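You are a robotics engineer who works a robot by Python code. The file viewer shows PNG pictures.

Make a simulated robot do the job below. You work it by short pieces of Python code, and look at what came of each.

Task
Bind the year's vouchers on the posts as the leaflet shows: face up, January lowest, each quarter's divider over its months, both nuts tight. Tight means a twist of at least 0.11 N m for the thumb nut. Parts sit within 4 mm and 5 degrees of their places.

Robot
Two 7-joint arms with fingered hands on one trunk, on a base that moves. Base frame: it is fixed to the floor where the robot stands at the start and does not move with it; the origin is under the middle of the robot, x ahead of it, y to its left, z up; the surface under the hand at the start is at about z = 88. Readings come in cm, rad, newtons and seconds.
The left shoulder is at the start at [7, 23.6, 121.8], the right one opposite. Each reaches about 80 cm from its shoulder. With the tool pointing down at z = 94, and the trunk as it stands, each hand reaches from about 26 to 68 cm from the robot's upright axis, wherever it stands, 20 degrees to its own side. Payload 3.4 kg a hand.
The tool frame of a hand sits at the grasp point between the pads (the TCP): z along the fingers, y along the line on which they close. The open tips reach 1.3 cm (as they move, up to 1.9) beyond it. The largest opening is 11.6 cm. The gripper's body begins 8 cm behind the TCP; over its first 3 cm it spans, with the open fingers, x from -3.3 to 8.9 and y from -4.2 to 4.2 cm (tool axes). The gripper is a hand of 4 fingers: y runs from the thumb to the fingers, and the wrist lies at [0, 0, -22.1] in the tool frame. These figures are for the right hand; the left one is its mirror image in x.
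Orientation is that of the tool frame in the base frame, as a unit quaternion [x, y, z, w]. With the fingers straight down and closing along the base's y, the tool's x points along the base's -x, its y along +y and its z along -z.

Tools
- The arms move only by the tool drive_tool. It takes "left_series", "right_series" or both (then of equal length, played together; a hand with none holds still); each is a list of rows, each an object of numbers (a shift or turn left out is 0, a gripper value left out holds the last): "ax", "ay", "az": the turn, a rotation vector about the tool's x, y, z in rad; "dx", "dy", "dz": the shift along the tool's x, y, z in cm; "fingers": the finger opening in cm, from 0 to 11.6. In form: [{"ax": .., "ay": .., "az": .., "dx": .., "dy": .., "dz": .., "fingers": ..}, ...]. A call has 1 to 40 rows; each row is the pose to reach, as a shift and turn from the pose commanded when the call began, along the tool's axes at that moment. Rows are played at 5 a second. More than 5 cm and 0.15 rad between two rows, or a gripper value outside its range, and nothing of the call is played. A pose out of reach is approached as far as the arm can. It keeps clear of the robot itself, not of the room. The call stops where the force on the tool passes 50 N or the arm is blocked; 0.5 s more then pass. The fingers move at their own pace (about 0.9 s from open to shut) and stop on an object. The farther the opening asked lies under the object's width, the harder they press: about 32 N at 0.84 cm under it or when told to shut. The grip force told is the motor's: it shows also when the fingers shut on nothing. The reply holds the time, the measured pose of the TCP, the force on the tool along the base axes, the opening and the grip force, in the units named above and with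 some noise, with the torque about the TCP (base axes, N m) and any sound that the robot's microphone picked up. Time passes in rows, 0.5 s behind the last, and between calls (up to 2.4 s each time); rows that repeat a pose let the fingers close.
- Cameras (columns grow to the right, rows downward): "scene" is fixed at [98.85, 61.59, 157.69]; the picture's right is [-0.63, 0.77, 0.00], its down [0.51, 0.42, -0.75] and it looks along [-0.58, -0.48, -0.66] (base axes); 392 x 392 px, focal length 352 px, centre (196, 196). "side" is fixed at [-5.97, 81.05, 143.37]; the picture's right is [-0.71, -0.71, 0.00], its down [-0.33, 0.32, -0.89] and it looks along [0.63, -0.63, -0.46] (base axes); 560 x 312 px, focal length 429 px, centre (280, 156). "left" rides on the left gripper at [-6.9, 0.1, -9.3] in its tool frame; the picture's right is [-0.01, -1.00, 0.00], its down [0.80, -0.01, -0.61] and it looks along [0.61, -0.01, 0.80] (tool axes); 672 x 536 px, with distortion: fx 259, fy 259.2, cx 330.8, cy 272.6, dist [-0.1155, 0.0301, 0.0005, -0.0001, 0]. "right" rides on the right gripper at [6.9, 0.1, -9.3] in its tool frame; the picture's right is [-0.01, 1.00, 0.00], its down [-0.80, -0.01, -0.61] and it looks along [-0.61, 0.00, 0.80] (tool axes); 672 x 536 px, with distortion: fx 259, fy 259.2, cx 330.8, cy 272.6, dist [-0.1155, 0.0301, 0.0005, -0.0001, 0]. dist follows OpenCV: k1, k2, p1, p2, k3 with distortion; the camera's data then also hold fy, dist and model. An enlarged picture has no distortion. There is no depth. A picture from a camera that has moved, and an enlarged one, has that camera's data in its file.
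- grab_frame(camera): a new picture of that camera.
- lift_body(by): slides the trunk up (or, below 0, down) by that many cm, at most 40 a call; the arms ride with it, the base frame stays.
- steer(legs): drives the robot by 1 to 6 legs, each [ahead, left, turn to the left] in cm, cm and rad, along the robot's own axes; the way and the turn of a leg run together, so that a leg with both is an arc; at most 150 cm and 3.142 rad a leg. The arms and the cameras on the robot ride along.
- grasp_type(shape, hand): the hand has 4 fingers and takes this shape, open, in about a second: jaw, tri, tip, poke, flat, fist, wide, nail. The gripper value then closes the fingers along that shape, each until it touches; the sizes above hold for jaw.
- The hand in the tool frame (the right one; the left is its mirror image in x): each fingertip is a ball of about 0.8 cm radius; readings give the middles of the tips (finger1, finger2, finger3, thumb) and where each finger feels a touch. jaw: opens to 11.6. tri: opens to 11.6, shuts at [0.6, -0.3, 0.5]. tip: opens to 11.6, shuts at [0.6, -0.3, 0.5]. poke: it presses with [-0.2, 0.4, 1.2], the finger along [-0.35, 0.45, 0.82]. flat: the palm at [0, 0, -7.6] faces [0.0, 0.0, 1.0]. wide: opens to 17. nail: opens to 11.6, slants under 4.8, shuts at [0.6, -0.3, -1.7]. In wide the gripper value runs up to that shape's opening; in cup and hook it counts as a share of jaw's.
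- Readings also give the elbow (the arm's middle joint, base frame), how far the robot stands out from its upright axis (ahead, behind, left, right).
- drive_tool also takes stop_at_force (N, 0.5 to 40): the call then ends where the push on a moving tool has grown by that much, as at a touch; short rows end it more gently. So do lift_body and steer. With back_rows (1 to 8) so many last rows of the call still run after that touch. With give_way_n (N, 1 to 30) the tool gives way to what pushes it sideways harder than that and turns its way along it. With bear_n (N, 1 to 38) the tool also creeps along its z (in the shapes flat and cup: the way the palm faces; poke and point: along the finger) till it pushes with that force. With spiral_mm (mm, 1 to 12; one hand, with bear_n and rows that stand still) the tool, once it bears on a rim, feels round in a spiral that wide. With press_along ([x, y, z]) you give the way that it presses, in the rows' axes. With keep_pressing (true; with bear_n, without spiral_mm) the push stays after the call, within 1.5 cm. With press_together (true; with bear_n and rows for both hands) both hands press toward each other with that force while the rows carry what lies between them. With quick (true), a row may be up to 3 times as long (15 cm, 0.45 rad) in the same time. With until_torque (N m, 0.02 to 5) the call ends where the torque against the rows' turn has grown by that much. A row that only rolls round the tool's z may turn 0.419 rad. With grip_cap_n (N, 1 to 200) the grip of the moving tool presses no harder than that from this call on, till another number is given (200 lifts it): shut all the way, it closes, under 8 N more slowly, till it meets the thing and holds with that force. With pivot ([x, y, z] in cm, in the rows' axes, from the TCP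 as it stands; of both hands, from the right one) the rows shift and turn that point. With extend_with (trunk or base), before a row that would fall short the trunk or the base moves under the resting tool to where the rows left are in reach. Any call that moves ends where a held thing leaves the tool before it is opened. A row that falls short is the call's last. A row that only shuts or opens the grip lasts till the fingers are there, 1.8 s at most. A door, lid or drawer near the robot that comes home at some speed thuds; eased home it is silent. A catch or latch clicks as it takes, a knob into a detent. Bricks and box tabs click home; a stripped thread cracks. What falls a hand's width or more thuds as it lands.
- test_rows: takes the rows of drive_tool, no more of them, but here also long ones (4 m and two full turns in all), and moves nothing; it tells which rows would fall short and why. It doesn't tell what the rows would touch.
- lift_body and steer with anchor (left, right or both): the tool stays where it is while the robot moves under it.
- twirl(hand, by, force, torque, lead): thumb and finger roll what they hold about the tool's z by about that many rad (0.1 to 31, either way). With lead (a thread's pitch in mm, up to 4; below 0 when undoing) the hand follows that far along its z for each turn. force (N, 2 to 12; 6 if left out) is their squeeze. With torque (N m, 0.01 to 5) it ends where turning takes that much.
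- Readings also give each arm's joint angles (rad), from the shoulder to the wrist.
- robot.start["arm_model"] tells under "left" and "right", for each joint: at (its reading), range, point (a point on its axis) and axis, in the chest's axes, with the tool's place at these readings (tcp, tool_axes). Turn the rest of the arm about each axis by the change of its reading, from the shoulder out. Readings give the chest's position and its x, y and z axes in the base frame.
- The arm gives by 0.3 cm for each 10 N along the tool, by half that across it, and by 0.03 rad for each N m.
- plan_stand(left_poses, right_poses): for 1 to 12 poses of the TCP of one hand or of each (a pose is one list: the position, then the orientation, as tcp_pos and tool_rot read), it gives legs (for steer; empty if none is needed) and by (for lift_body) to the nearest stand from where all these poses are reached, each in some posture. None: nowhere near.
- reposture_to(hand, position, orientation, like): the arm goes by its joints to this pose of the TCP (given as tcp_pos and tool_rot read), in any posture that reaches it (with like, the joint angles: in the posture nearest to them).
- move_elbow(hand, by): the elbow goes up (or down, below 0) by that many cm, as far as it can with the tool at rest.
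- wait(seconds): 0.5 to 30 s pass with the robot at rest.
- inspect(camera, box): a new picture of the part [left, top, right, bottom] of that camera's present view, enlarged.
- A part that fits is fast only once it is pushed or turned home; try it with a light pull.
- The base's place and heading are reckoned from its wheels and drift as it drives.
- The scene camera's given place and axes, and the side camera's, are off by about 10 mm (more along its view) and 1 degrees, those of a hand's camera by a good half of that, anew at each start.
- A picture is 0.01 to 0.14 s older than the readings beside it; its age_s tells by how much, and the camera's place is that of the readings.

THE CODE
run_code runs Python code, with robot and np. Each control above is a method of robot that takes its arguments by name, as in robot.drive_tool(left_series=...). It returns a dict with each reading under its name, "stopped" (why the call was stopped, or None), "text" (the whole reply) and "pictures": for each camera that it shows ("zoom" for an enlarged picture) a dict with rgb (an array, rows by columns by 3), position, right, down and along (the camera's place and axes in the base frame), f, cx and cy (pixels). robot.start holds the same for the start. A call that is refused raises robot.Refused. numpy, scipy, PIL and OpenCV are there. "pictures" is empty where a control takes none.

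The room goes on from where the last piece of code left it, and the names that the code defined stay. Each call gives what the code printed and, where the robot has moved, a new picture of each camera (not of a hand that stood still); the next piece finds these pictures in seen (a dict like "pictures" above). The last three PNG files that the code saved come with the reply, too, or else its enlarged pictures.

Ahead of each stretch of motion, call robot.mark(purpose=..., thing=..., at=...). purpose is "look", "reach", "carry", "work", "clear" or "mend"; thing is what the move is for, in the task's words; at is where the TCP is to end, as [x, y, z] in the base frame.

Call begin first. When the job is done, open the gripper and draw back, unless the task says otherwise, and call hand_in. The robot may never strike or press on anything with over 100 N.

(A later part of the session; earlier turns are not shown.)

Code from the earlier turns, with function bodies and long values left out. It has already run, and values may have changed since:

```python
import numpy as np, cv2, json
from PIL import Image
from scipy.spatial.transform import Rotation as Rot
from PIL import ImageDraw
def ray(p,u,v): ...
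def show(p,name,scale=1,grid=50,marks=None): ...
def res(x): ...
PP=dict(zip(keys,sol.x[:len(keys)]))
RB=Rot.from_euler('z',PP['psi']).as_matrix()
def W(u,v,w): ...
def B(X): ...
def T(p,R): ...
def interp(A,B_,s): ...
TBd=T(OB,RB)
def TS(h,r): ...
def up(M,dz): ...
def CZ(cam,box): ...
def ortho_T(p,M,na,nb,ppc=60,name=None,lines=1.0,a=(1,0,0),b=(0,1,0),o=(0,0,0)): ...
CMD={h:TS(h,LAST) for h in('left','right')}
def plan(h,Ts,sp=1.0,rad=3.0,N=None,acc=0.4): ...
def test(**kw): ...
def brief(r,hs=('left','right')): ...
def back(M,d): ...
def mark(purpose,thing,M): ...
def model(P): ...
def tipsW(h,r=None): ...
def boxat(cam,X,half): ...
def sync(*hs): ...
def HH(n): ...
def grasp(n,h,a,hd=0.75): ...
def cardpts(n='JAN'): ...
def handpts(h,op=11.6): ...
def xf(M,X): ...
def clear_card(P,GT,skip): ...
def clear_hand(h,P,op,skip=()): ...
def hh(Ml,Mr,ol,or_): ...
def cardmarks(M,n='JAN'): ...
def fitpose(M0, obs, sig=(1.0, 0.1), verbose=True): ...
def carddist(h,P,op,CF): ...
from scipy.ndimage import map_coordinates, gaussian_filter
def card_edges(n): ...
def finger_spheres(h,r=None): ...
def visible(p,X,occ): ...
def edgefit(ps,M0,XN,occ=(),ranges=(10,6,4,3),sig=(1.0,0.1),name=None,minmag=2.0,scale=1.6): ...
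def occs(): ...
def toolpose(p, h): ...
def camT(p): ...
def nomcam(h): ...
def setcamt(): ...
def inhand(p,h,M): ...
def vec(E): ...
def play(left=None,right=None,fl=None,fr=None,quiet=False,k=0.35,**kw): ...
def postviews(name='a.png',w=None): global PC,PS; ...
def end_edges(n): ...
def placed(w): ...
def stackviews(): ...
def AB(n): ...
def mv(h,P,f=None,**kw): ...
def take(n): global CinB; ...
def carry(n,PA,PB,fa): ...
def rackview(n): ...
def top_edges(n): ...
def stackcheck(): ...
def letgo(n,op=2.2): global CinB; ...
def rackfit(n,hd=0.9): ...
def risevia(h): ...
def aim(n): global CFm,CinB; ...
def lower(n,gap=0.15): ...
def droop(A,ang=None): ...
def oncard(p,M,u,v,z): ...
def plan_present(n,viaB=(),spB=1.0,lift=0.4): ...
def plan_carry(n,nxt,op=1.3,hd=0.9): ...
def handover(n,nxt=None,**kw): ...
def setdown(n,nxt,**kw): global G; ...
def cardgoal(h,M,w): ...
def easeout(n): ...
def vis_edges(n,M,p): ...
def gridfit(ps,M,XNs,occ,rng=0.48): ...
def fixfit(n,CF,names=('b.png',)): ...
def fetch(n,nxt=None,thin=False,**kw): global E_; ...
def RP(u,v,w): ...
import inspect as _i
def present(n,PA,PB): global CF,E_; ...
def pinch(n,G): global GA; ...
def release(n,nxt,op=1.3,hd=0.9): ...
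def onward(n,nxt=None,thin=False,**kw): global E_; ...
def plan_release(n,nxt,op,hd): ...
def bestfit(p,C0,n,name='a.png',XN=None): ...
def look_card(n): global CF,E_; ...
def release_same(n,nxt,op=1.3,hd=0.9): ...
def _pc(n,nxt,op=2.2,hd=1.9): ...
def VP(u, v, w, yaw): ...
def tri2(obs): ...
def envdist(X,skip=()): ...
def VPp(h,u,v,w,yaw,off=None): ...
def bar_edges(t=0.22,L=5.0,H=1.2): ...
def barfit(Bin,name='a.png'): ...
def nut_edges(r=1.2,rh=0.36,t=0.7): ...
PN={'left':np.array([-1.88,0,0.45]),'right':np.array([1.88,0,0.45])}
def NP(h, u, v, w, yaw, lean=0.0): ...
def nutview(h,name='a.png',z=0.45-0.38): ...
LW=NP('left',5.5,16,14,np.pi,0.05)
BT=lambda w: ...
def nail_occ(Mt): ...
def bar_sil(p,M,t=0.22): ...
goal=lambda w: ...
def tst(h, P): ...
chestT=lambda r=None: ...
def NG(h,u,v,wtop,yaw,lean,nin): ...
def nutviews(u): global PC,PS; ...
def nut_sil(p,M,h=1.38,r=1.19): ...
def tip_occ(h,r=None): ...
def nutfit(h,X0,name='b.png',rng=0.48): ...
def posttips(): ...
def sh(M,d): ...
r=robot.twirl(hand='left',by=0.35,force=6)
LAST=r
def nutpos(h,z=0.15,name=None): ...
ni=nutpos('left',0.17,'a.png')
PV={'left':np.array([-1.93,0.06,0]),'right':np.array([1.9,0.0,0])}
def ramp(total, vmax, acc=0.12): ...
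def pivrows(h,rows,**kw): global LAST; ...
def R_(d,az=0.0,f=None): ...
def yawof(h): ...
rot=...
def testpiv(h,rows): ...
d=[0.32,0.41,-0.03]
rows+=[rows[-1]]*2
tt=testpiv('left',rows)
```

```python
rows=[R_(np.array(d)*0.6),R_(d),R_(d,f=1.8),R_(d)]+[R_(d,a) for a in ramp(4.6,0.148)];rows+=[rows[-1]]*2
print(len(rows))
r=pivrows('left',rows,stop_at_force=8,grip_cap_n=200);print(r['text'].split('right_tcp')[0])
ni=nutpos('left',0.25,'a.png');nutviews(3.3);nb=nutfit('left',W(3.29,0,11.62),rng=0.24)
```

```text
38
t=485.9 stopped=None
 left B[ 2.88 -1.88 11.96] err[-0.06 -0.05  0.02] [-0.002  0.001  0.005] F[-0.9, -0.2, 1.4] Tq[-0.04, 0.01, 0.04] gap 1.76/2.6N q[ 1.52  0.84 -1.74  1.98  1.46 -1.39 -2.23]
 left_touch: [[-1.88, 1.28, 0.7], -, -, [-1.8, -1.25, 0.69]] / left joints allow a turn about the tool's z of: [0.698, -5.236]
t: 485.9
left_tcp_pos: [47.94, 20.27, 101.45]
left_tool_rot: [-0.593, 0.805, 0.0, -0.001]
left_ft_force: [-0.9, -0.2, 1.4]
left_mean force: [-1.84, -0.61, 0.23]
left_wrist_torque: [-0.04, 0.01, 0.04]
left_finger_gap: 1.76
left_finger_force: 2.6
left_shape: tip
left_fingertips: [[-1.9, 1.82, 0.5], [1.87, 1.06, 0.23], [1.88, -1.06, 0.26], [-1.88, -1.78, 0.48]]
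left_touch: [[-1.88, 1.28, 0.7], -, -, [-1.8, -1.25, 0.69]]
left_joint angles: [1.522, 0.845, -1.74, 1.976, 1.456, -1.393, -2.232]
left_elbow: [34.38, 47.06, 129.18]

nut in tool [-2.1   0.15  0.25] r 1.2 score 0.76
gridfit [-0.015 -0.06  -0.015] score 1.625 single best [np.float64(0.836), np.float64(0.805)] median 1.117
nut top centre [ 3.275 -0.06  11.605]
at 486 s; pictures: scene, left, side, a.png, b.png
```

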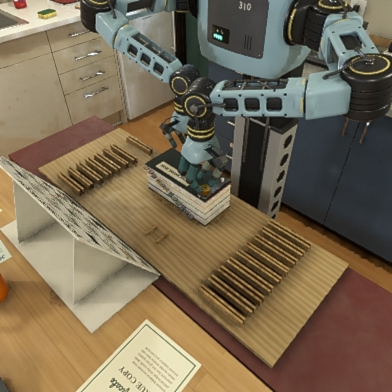

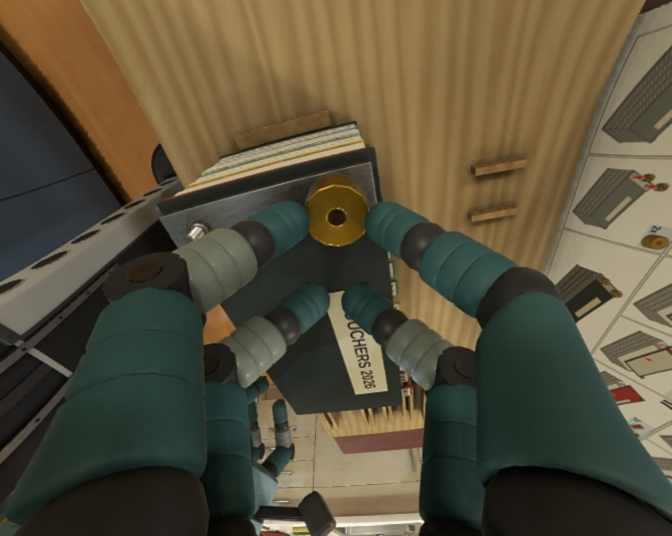

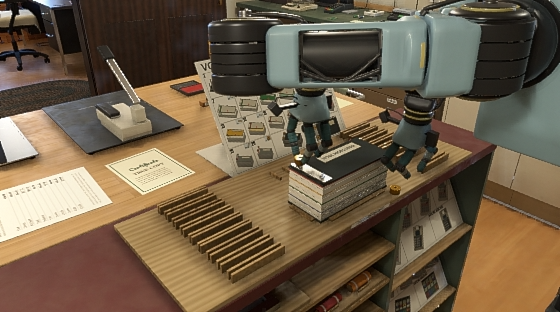

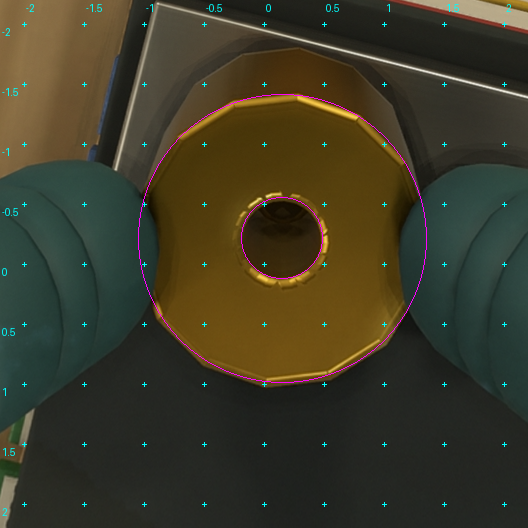

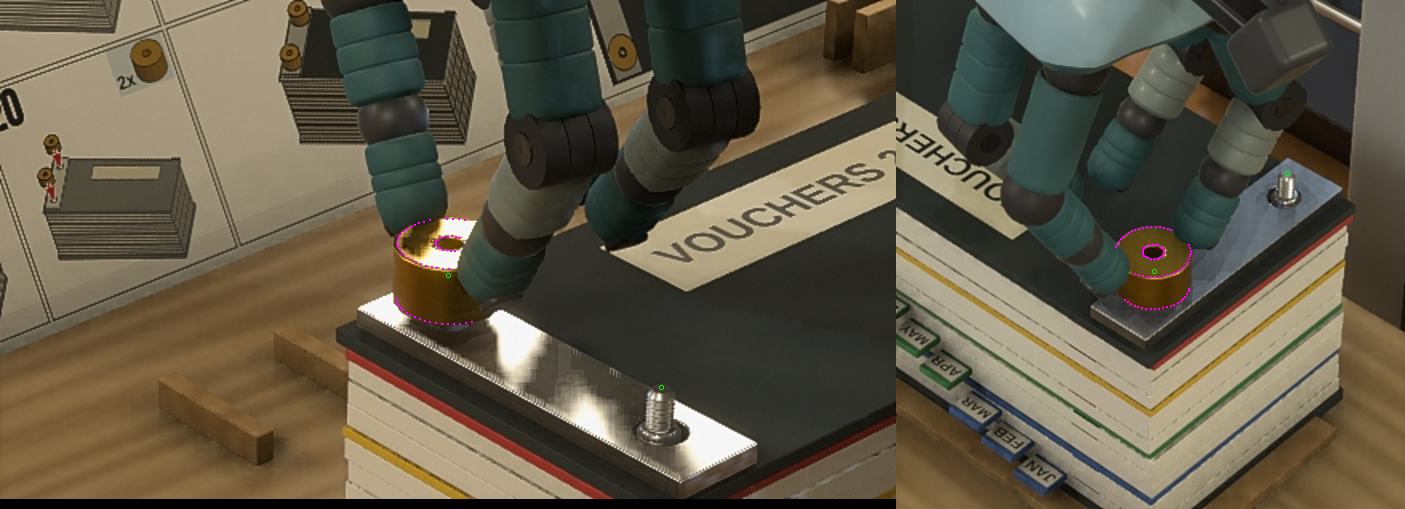

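```python
def back_rows(d,a0,a1,op=3.5):
    rs=[R_(d[0],a0,op),R_(d[0],a0)];A=ramp(a1-a0,0.42,0.15)
    for i,a in enumerate(A): s=(i+1)/len(A);rs.append(R_(np.array(d[0])*(1-s)+np.array(d[1])*s,a0+a))
    return rs
rows=back_rows(([0,0,0],[-0.06,0.05,0.15]),0,-4.9);print(len(rows),testpiv('left',rows))
r=pivrows('left',rows,quick=True);assert not r['stopped']
ni=nutpos('left',0.2,'a.png')
def stroke(h,ni,ang=5.2,ztop=0.2,grip=1.8,ret=True,vmax=0.27):
    d=np.r_[np.clip((ni[:2]-PV[h][:2])*0.7,-0.3,0.3),np.clip(ni[2]-ztop+0.03,-0.2,0.3)]
    rows=[R_(d,f=grip),R_(d)]+[R_(d,a) for a in ramp(ang,vmax,0.14)]
    if ret:
        A=ramp(-ang,0.44,0.2);rows+=[R_(d,ang,3.5)]+[R_(d+[0,0,0.08*(i+1)/len(A)],ang+a) for i,a in enumerate(A)]
    tt=testpiv(h,rows);print(len(rows),tt);assert tt.startswith('every')
    r=pivrows(h,rows,quick=True);assert not r['stopped'];return r
def nutstate(h,u,w0):
    nutviews(u);nb=nutfit(h,W(u-0.015,-0.03,w0),rng=0.24)
    return nb,nutpos(h,B(CMD[h][:3,3])[2]-nb[2],'a.png')
nb,ni=nutstate('left',3.3,11.6)
r=stroke('left',ni);nb,ni=nutstate('left',3.3,nb[2]-0.08)
```

```text
17 every row is in reach
t=490.6 stopped=None
 left B[ 1.38  0.27 11.66] err[-0.    0.07 -0.08] [-0.001 -0.     0.001] F[-0.1, 0.3, 0.4] Tq[-0.01, 0.03, -0.04] gap 3.46/0.0N q[ 1.41  0.95 -1.64  2.06  1.39 -1.44  2.65]
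 left joints allow a turn about the tool's z of: [5.585, -0.349]
nut in tool [-1.95  0.02  0.2 ] r 1.26 score 0.85
gridfit [ 0.015 -0.015  0.06 ] score 1.671 single best [np.float64(0.855), np.float64(0.817)] median 1.112
nut top centre [ 3.3   -0.045 11.66 ]
nut in tool [-2.    0.02  0.08] r 1.24 score 0.85
38 every row is in reach
t=499.4 stopped=None
 left B[ 1.33  0.07 11.74] err[-0.06 -0.06 -0.01] [-0.    -0.     0.001] F[-0.4, -0.3, 0.7] Tq[0.01, 0.02, -0.01] gap 3.48/0.0N q[ 1.4   0.94 -1.63  2.05  1.39 -1.45  2.64]
 left joints allow a turn about the tool's z of: [5.585, -0.349]
gridfit [ 0.015 -0.015  0.   ] score 1.671 single best [np.float64(0.855), np.float64(0.817)] median 1.077
nut top centre [ 3.3   -0.045 11.58 ]
nut in tool [-1.91  0.12  0.17] r 1.22 score 0.85
at 499 s; pictures: scene, left, side, b.png, a.png
```

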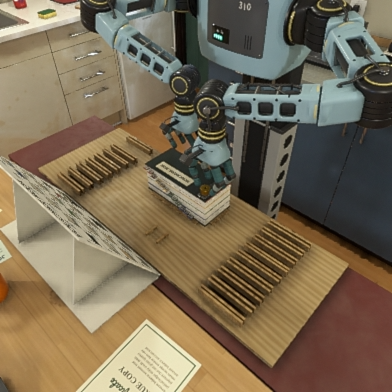

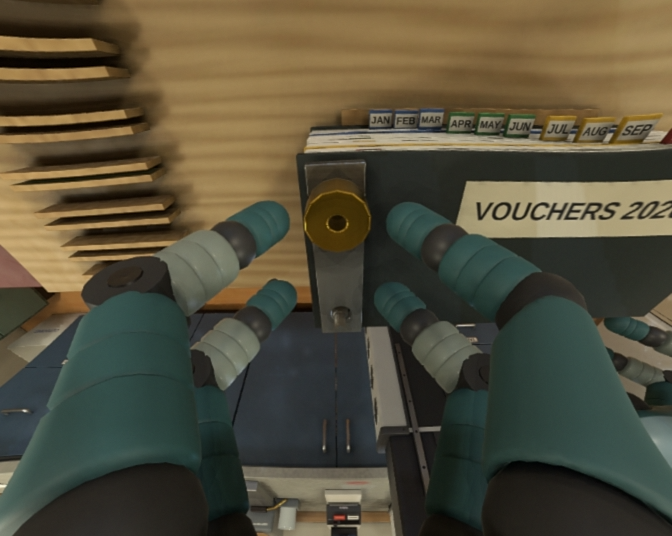

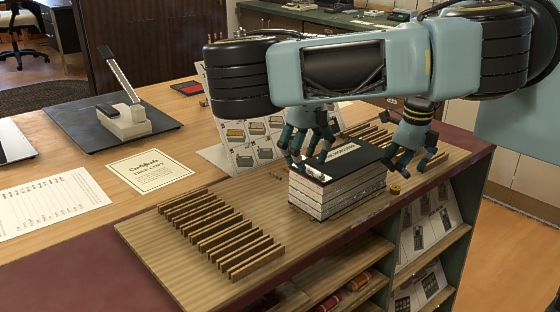

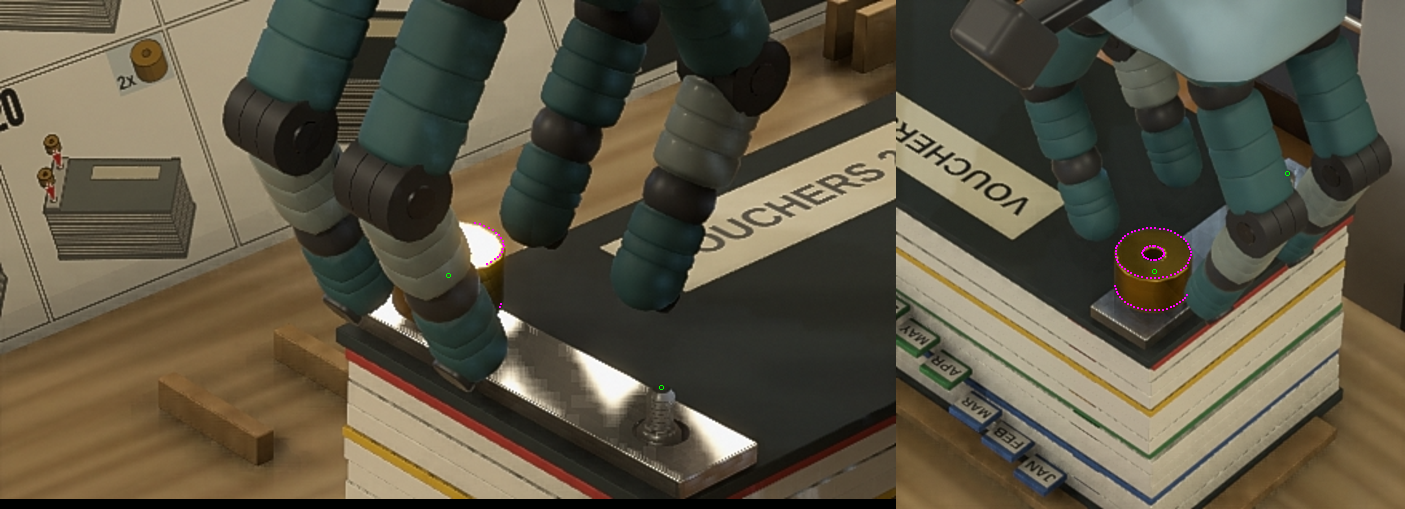

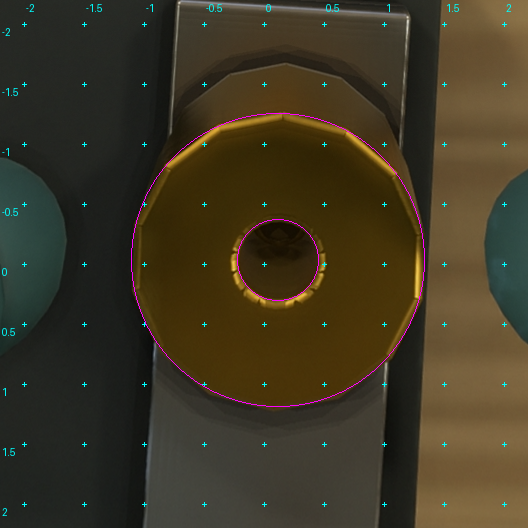

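```python
for k in range(4):
    w0=nb[2];r=stroke('left',ni);nb,ni=nutstate('left',3.3,w0-0.08)
    assert abs(nb[0]-3.3)<0.1 and abs(nb[1]+0.03)<0.1
    if w0-nb[2]<0.04: break
```

```text
38 every row is in reach
t=508.8 stopped=None
 left B[ 1.34  0.14 11.7 ] err[-0.02 -0.02  0.02] [-0.    -0.001  0.001] F[0.3, 0.5, -0.3] Tq[0.02, -0.01, -0.04] gap 3.62/0.0N q[ 1.4   0.94 -1.63  2.05  1.39 -1.44  2.64]
 left joints allow a turn about the tool's z of: [5.585, -0.349]
gridfit [0. 0. 0.] score 1.67 single best [np.float64(0.855), np.float64(0.814)] median 1.077
nut top centre [ 3.285 -0.03  11.5  ]
nut in tool [-1.95  0.03  0.18] r 1.24 score 0.85
38 every row is in reach
t=518.3 stopped=None
 left B[ 1.32  0.13 11.52] err[-0.04 -0.01 -0.05] [-0.     0.     0.002] F[-1.0, 0.2, 0.3] Tq[0.02, 0.03, -0.01] gap 3.61/0.1N q[ 1.41  0.95 -1.63  2.05  1.4  -1.45  2.65]
 left joints allow a turn about the tool's z of: [5.585, -0.349]
gridfit [ 0.045  0.015 -0.015] score 1.665 single best [np.float64(0.855), np.float64(0.812)] median 1.118
nut top centre [ 3.33  -0.015 11.405]
nut in tool [-1.91  0.03  0.16] r 1.24 score 0.85
38 every row is in reach
t=527.9 stopped=None
 left B[ 1.42  0.1  11.47] err[ 0.05 -0.02 -0.02] [ 0.001 -0.001 -0.003] F[-0.5, -0.5, 0.2] Tq[0.0, -0.03, 0.01] gap 3.38/0.0N q[ 1.41  0.94 -1.64  2.05  1.39 -1.44  2.65]
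 left joints allow a turn about the tool's z of: [5.585, -0.349]
gridfit [0.06  0.    0.015] score 1.65 single best [np.float64(0.855), np.float64(0.796)] median 1.112
nut top centre [ 3.345 -0.03  11.34 ]
nut in tool [-1.93  0.15  0.15] r 1.24 score 0.85
38 every row is in reach
t=537.3 stopped=None
 left B[ 1.19  0.18 11.43] err[-0.12  0.   -0.  ] [-0.001  0.003  0.002] F[-0.5, 0.3, -0.8] Tq[0.03, 0.07, 0.0] gap 3.47/0.1N q[ 1.41  0.94 -1.64  2.05  1.4  -1.44  2.64]
 left joints allow a turn about the tool's z of: [5.585, -0.349]
gridfit [0.015 0.015 0.105] score 1.656 single best [np.float64(0.855), np.float64(0.802)] median 1.144
nut top centre [ 3.3   -0.015 11.365]
nut in tool [-2.03  0.05  0.06] r 1.22 score 0.85
at 537 s; pictures: scene, left, side, b.png, a.png
```

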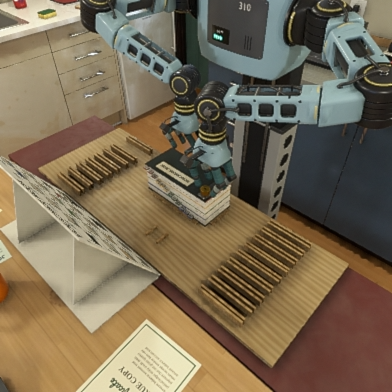

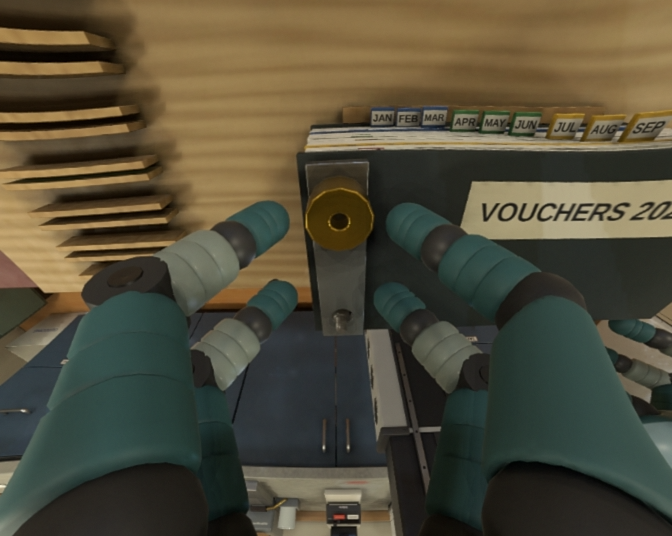

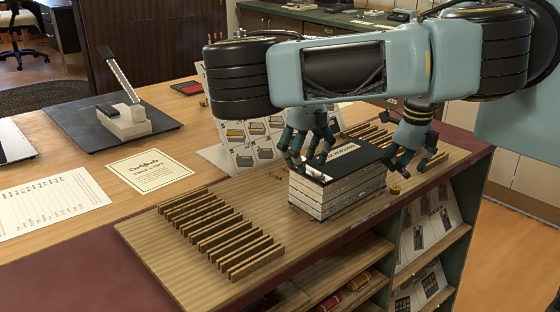

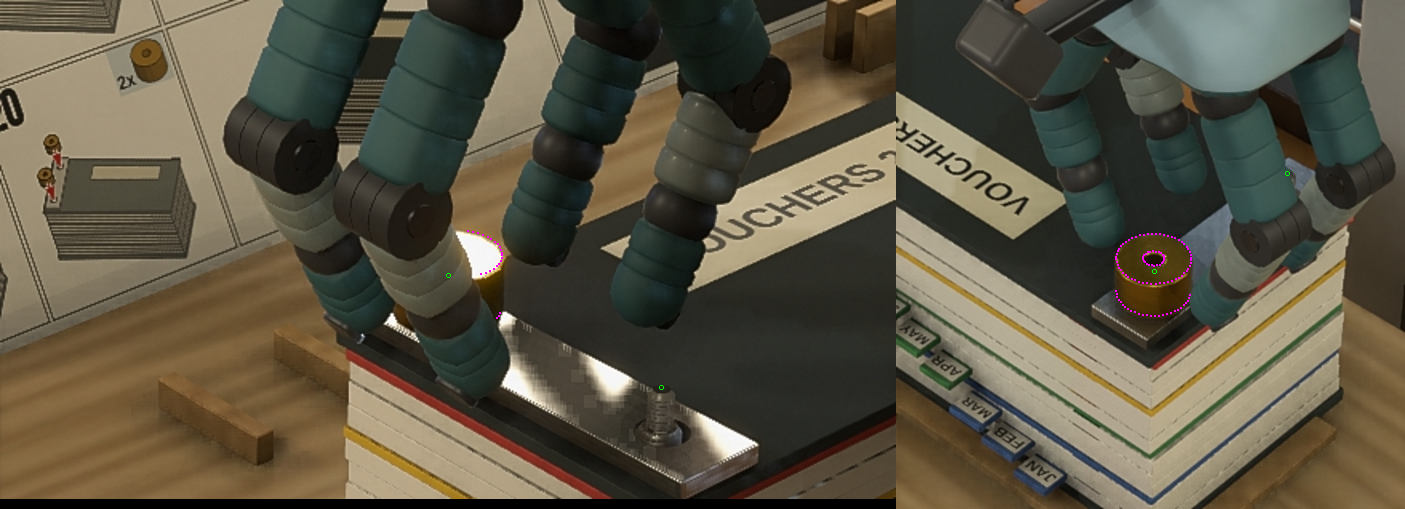

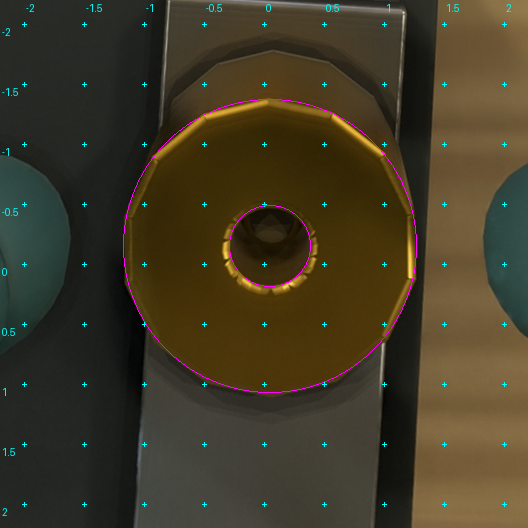

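```python
nutviews(0.5);oc=tip_occ('left')+[(np.array([W(3.3,0,10.4),W(3.3,0,11.0)]),np.array([1.35,1.35]))]
M=gridfit([PS,PC],BT(9.55),[bar_edges(0.22),bar_edges(0.22)],oc,0.3);M=edgefit([PS,PC],M,bar_edges(0.22),oc,ranges=(3,2,2),sig=(0.1,0.01))
print('bar top centre',B(xf(M,np.array([[0,0,.22]]))[0]),vec(np.linalg.inv(TBd)@M)[3:])
pc=CZ('scene',boxat('scene',W(3.3,0,10.3),16));ps=CZ('side',boxat('side',W(0,0,10),(30,17)))
dd=RB.T@(pc['position']-W(3.3,0,10));a=np.array([-dd[1],dd[0],0]);a/=np.linalg.norm(a);f=np.array([dd[0],dd[1],0]);f/=np.linalg.norm(f)
I=ortho_T(pc,TBd@T(np.array([3.3,-0.03,0])+1.2*f,np.eye(3)),(-2,2),(-12.6,-8.6),ppc=200,lines=0.2,a=tuple(a),b=(0,0,-1),name='a.png')
show(ps,'b.png',2,0);posttips()
```

```text
gridfit [-0.03  -0.015 -0.06 ] score 1.609 single best [np.float64(0.778), np.float64(0.854)] median 0.935
edgefit [ 0.004 -0.032 -0.011 -0.014  0.003  0.006] n 147 inl 138 med 0.24
bar top centre [-0.026 -0.044  9.699] [-0.014  0.003  0.006]
at 537 s; pictures: a.png, b.png, c.png
```

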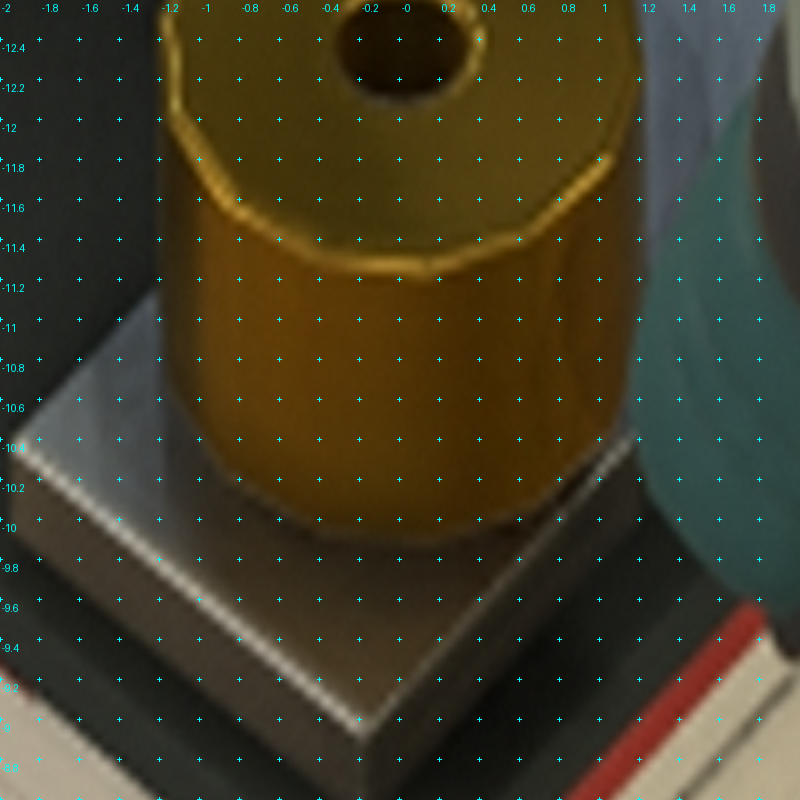

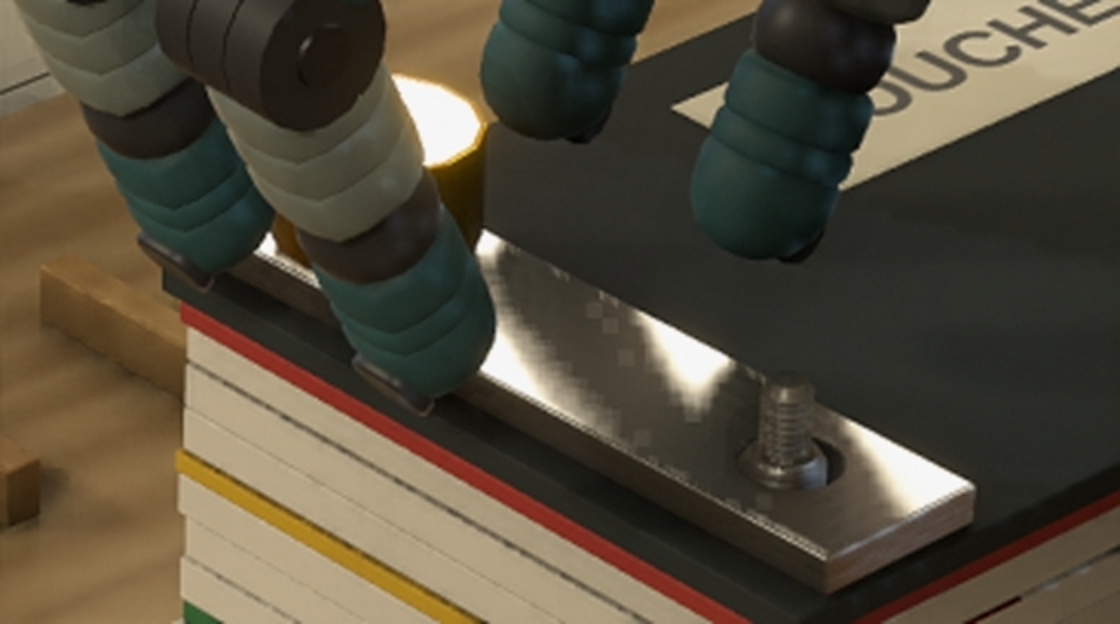

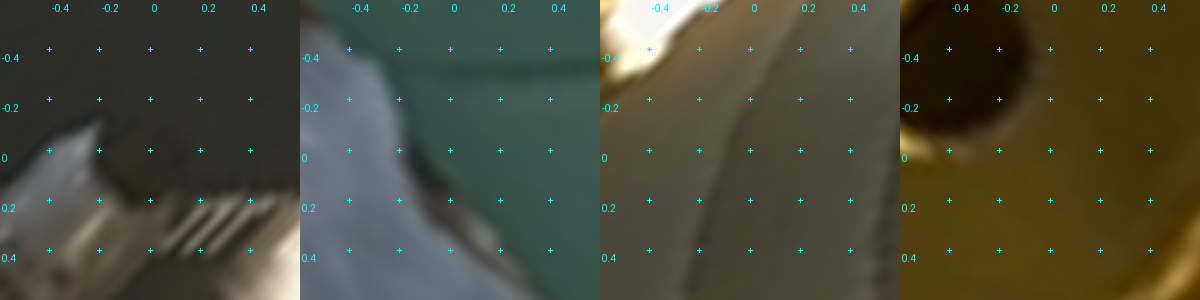

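```python
def axis_torque(h,r,u):
    F=np.array(r.get(h+'_mean force',r[h+'_ft_force']));Tq=np.array(r[h+'_wrist_torque']);M=TS(h,r)
    arm=-(M[:3,:3]@PV[h])/100
    return Tq[2]+np.cross(arm,F)[2]
d=np.array([-0.06,0.0,0.12])
r=pivrows('left',[R_(d),R_(d,f=0),R_(d),R_(d),R_(d)],grip_cap_n=14);print('axis torque',axis_torque('left',r,3.3))
y0=yawof('left');z=np.zeros(3)
r=pivrows('left',[R_(z,a) for a in np.arange(1,37)*0.08],until_torque=0.2);print('turned',y0-yawof('left'),'axis torque',axis_torque('left',r,3.3))
print(r['text'].split('right_tcp')[0])
nb,ni=nutstate('left',3.3,11.29)
```

```text
t=539.5 stopped=None
 left B[ 1.27  0.22 11.34] err[-0.07  0.03  0.02] [-0.     0.002 -0.001] F[0.6, 0.4, 0.6] Tq[0.01, 0.02, -0.04] gap 1.41/14.1N q[ 1.41  0.94 -1.64  2.05  1.4  -1.44  2.64]
 left_touch: [[-1.8, 1.15, 0.44], -, -, [-1.92, -1.26, 0.45]] / left joints allow a turn about the tool's z of: [5.585, -0.349]
axis torque -0.04624848418641926
t=541.7 stopped=stopped in row 6 (left hand): the torque grew by the amount asked; the commanded pose is now the measured one
 left B[ 1.54  0.87 11.43] err[0. 0. 0.] [0. 0. 0.] F[-0.5, 0.5, 0.4] Tq[0.04, 0.04, 0.25] gap 1.39/13.7N q[ 1.41  0.96 -1.64  2.04  1.39 -1.44  2.24]
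 left_touch: [[-1.9, 1.16, 0.51], -, -, [-1.9, -1.3, 0.42]] / left joints allow a turn about the tool's z of: [5.236, -0.698] / stopped in row 6 (left hand): the torque grew by the amount asked; the commanded pose is now the measured one
turned 0.38231025220291404 axis torque 0.24573991837820433
t: 541.7
left_tcp_pos: [46.78, 23.1, 100.92]
left_tool_rot: [0.247, 0.969, 0.002, -0.002]
left_ft_force: [-0.5, 0.5, 0.4]
left_wrist_torque: [0.04, 0.04, 0.25]
left_finger_gap: 1.39
left_finger_force: 13.7
left_shape: tip
left_fingertips: [[-1.91, 1.72, 0.5], [1.82, 0.48, 0.31], [1.96, -0.53, 0.39], [-1.99, -1.81, 0.46]]
left_touch: [[-1.9, 1.16, 0.51], -, -, [-1.9, -1.3, 0.42]]
left_joint angles: [1.408, 0.958, -1.637, 2.044, 1.393, -1.442, 2.241]
left_elbow: [31.92, 49.13, 127.64]

gridfit [ 0.015 -0.045 -0.045] score 1.646 single best [np.float64(0.848), np.float64(0.804)] median 1.082
nut top centre [ 3.3   -0.075 11.245]
nut in tool [-1.86  0.03  0.18] r 1.26 score 0.74
at 542 s; pictures: scene, left, side, b.png, a.png
```

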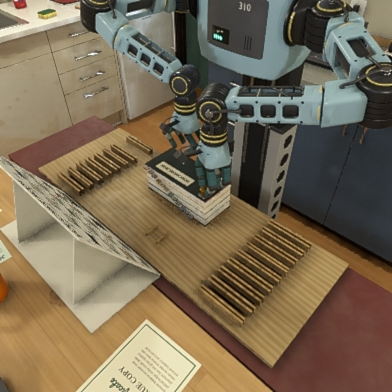

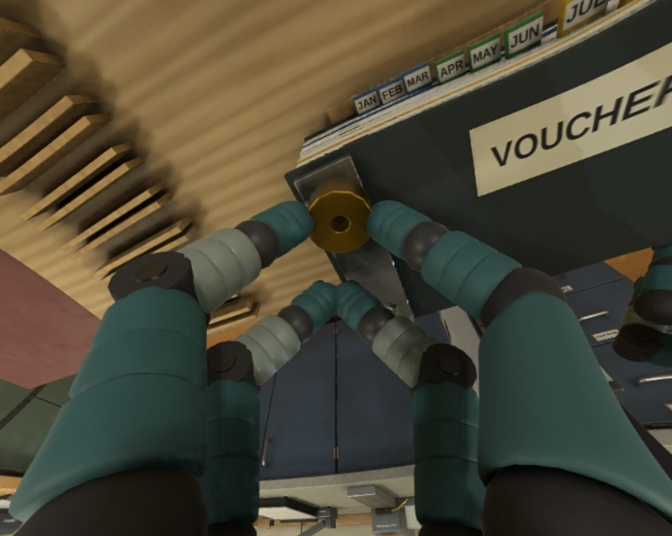

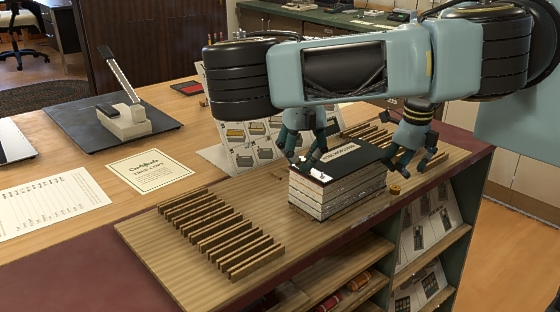

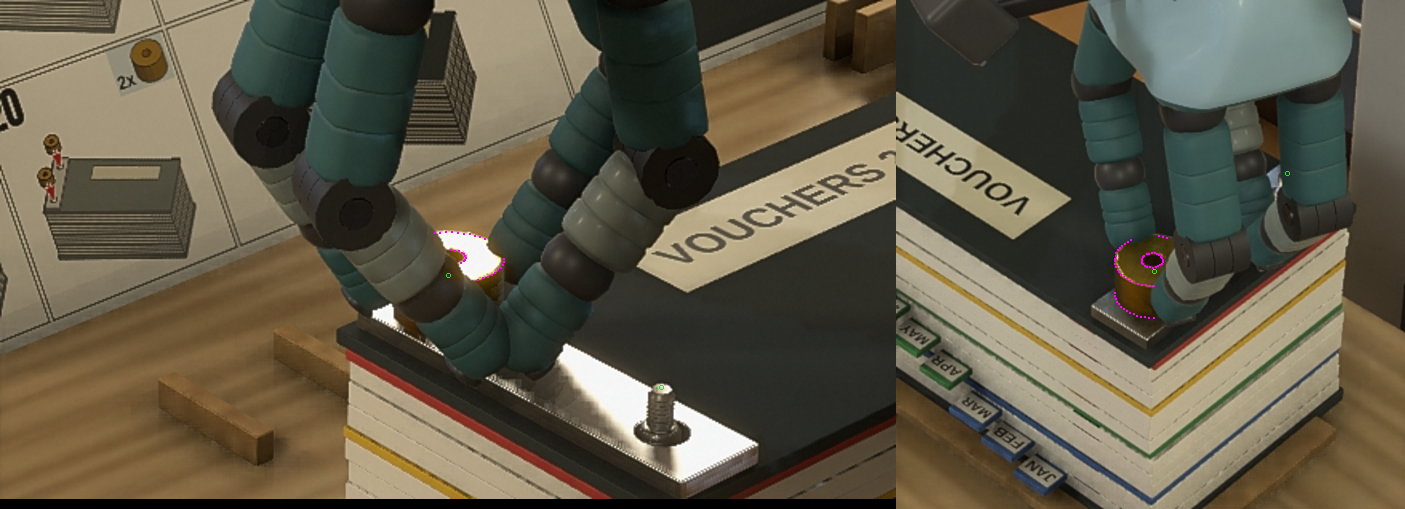

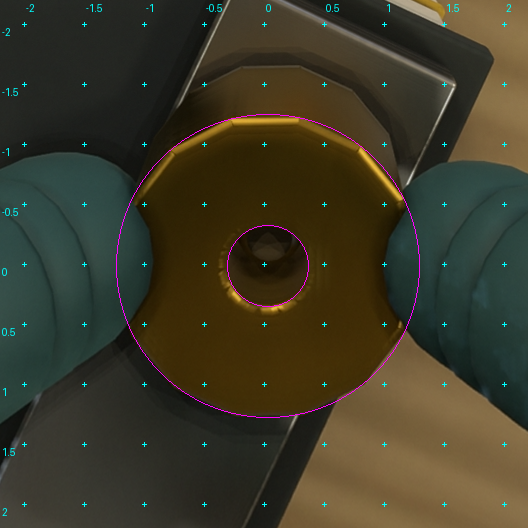

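```python
p=CZ('right',[295,155,375,235]);Tb=toolpose(p,'right')@np.linalg.inv(CMD['right'])@TBd
I1=ortho_T(p,Tb@T([PP['nNu'],PP['nNv'],1.38],np.eye(3)),(-2,2),(-2,2),ppc=150,lines=0.5)
p2=CZ('right',[250,100,430,280]);Tb2=toolpose(p2,'right')@np.linalg.inv(CMD['right'])@TBd
I2=ortho_T(p2,Tb2@T([-5.2,-20.7,9.27],np.eye(3)),(-2,2),(-2,2),ppc=150,lines=0.5)
Image.fromarray(np.hstack([np.array(I1),np.array(I2)])).save('a.png');print(B(CMD['right'][:3,3]))
ps=CZ('side',boxat('side',W(-7,-20,9),(80,45)));show(ps,'b.png',2,0)
```

```text
[ -9.87  -20.108   5.395]
at 542 s; pictures: a.png, b.png
```

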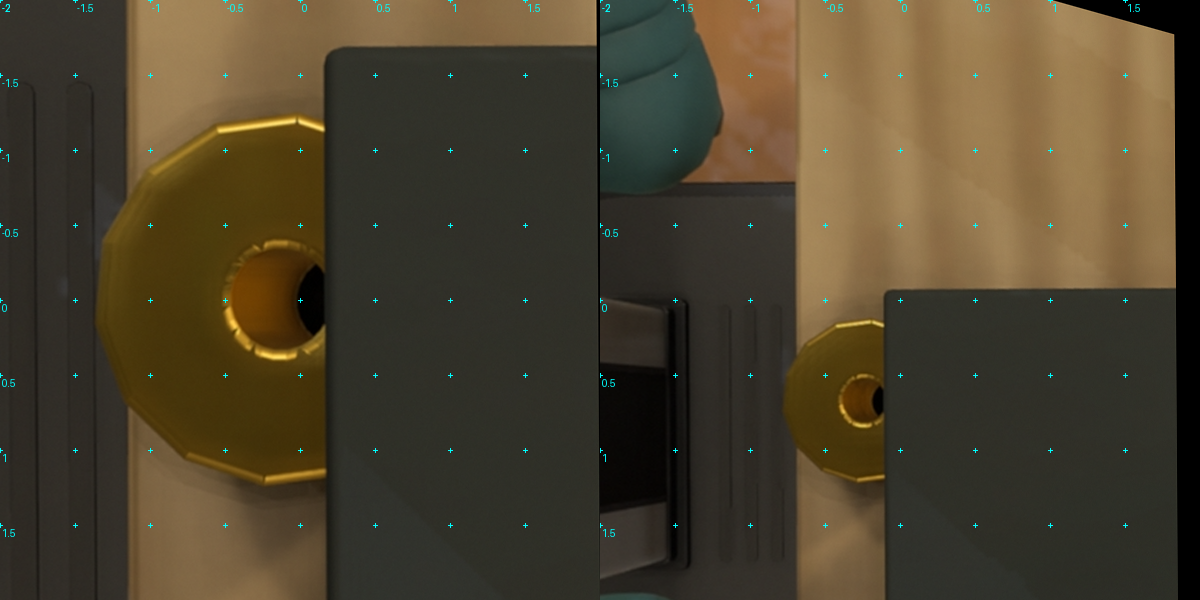

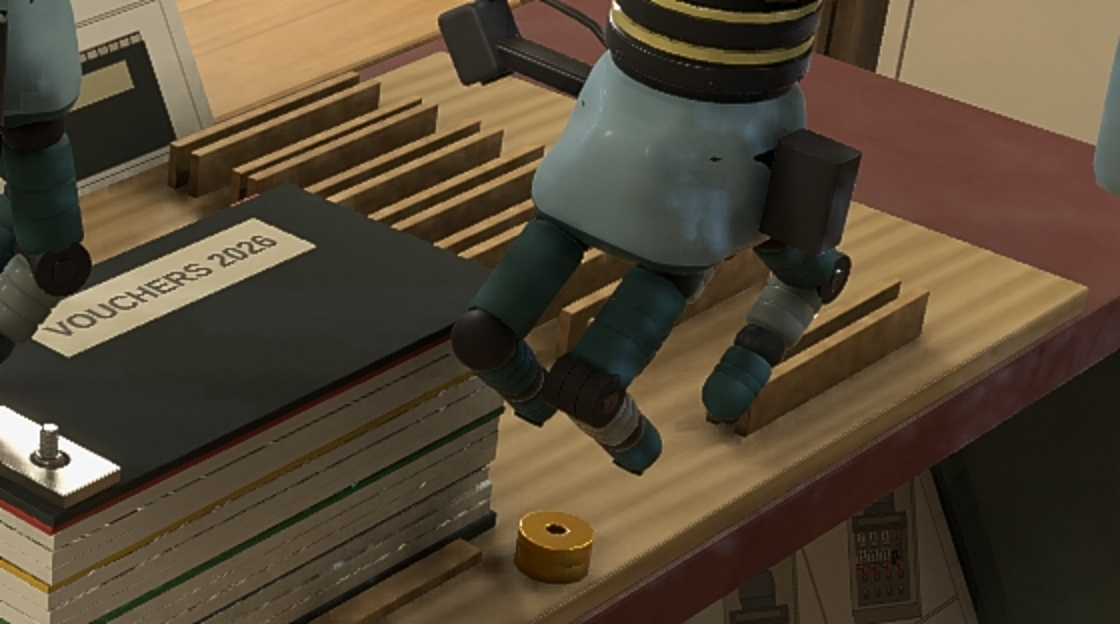

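```python
Mi=np.linalg.inv(CMD['right'])
for px in((466,86),(500,78),(440,15)):
    o,dv=ray(ps,px[0]/2,px[1]/2);o=xf(Mi,np.array(o)[None])[0];dv=Mi[:3,:3]@np.array(dv).ravel()
    print([(o+dv*(y-o[1])/dv[1]).round(2).tolist() for y in(-1.2,0,1.2)])
GN=NP('right',-8.02,-20.13,1.1,0,0)
HP=NG('right',-3.3,0,13.2,0.3,0,np.array([1.88,0,0.1]))
print(test(right=[up(GN,3),GN,up(GN,13),up(HP,1.3),HP,up(HP,-1.7)]))
```

```text
[[7.36, -1.2, -10.43], [8.16, 0.0, -9.79], [8.96, 1.2, -9.14]]
[[6.17, -1.2, -11.17], [6.95, 0.0, -10.53], [7.73, 1.2, -9.9]]
[[8.76, -1.2, -12.4], [9.58, 0.0, -11.79], [10.4, 1.2, -11.17]]
right hand would fall short: row 4, 5, 6 (row 4: the arm would meet the other arm; short by 3.1 cm and 0.052 rad; the last pose is in reach with the trunk moved by -25.0 cm; with extend_with the robot looks for a place from which the rows are in reach)
right fingertips at the last pose, as now bent (base frame): [[42.5, 20.2, 102.8], [38.8, 19.3, 102.8], [37.6, 24.2, 102.8], [41.3, 25.0, 102.8]]
at 542 s; pictures: scene, side
```

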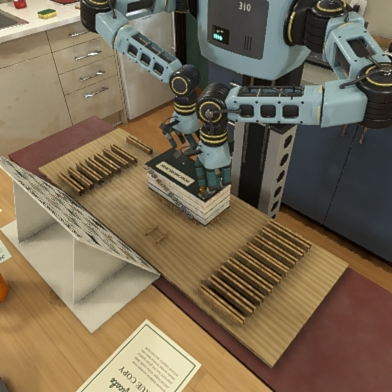

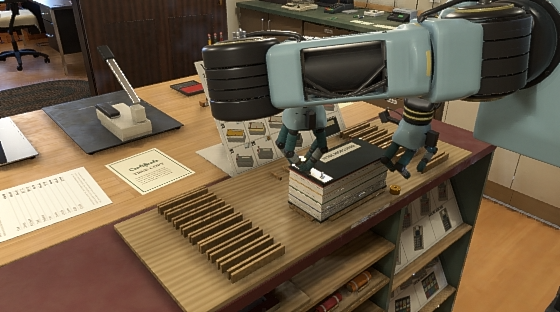

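```python
mark('clear','thumb nut',LW)
r=mv('left',[CMD['left']]*2,3.5);assert not r['stopped'] and r['left_finger_gap']>2.8
LAST=robot.grasp_type(shape='tip',hand='right')
LW=NP('left',4,15,14,np.pi-0.2,0)
PL=plan('left',[up(CMD['left'],3),LW],[0.5,0.8],rad=1.2)
PR=plan('right',[up(GN,1.8)],0.2,N=7);N=max(len(PL),len(PR),12);PL+=[PL[-1]]*(N-len(PL));PR+=[PR[-1]]*(N-len(PR))
tt=test(left=PL,right=PR);print(N,tt);assert tt.startswith('every')
mark('reach','thumb nut',GN)
r=play(left=PL,right=PR,fr=3.5);print(r['right_fingertips'])
nutviews(3.3);nb=nutfit(None,W(3.29,-0.03,11.28),rng=0.24)
ps=CZ('side',boxat('side',W(3.3,0,10.3),(47,26)));show(ps,'a.png',2,0)
ps=CZ('side',boxat('side',W(-8,-20,2),(47,26)));show(ps,'c.png',2,0,[xf(CMD['right'],np.array([t]))[0] for t in r['right_fingertips']])
```

```text
t=542.9 stopped=None
 left B[ 1.53  0.84 11.46] err[-0.01 -0.02  0.03] [-0.     0.    -0.006] F[0.9, 0.2, -0.6] Tq[-0.02, 0.0, -0.01] gap 3.37/0.2N q[ 1.41  0.96 -1.64  2.05  1.39 -1.44  2.23]
 left joints allow a turn about the tool's z of: [5.236, -0.698]
12 every row is in reach
left fingertips at the last pose, as now bent (base frame): [[50.9, 39.6, 103.4], [47.2, 40.5, 103.4], [45.9, 35.7, 103.5], [49.5, 34.6, 103.4]]
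right fingertips at the last pose, as now bent (base frame): [[35.5, -3.6, 92.3], [31.7, -3.4, 92.3], [32.5, 9.6, 92.4], [36.3, 9.3, 92.4]]
t=546.4 stopped=None
 left B[ 2.17 15.33 14.6 ] err[ 0.01 -0.05  0.15] [-0.002 -0.002 -0.003] F[0.7, 0.5, -0.7] Tq[0.0, -0.02, 0.0] gap 3.45/0.1N q[ 1.41  1.34 -1.54  1.99  1.49 -1.47  2.02]
 right B[ -9.89 -19.96   3.51] err[0.01 0.17 0.16] [ 0.    -0.006  0.001] F[-0.3, -0.2, 0.3] Tq[0.01, 0.04, -0.02] gap 3.37/0.1N q[ 1.56  0.28 -2.09  2.05 -1.85  1.11  0.27]
 left joints allow a turn about the tool's z of: [4.887, -0.873] / right joints allow a turn about the tool's z of: [3.491, -3.316]
[[1.91, 2.58, 0.48], [-1.91, 2.5, 0.53], [-1.9, -2.6, 0.51], [1.98, -2.46, 0.52]]
gridfit [ 0.015 -0.015 -0.03 ] score 1.661 single best [np.float64(0.836), np.float64(0.83)] median 1.071
nut top centre [ 3.305 -0.045 11.25 ]
at 546 s; pictures: scene, right, left, side, b.png, a.png, c.png
```

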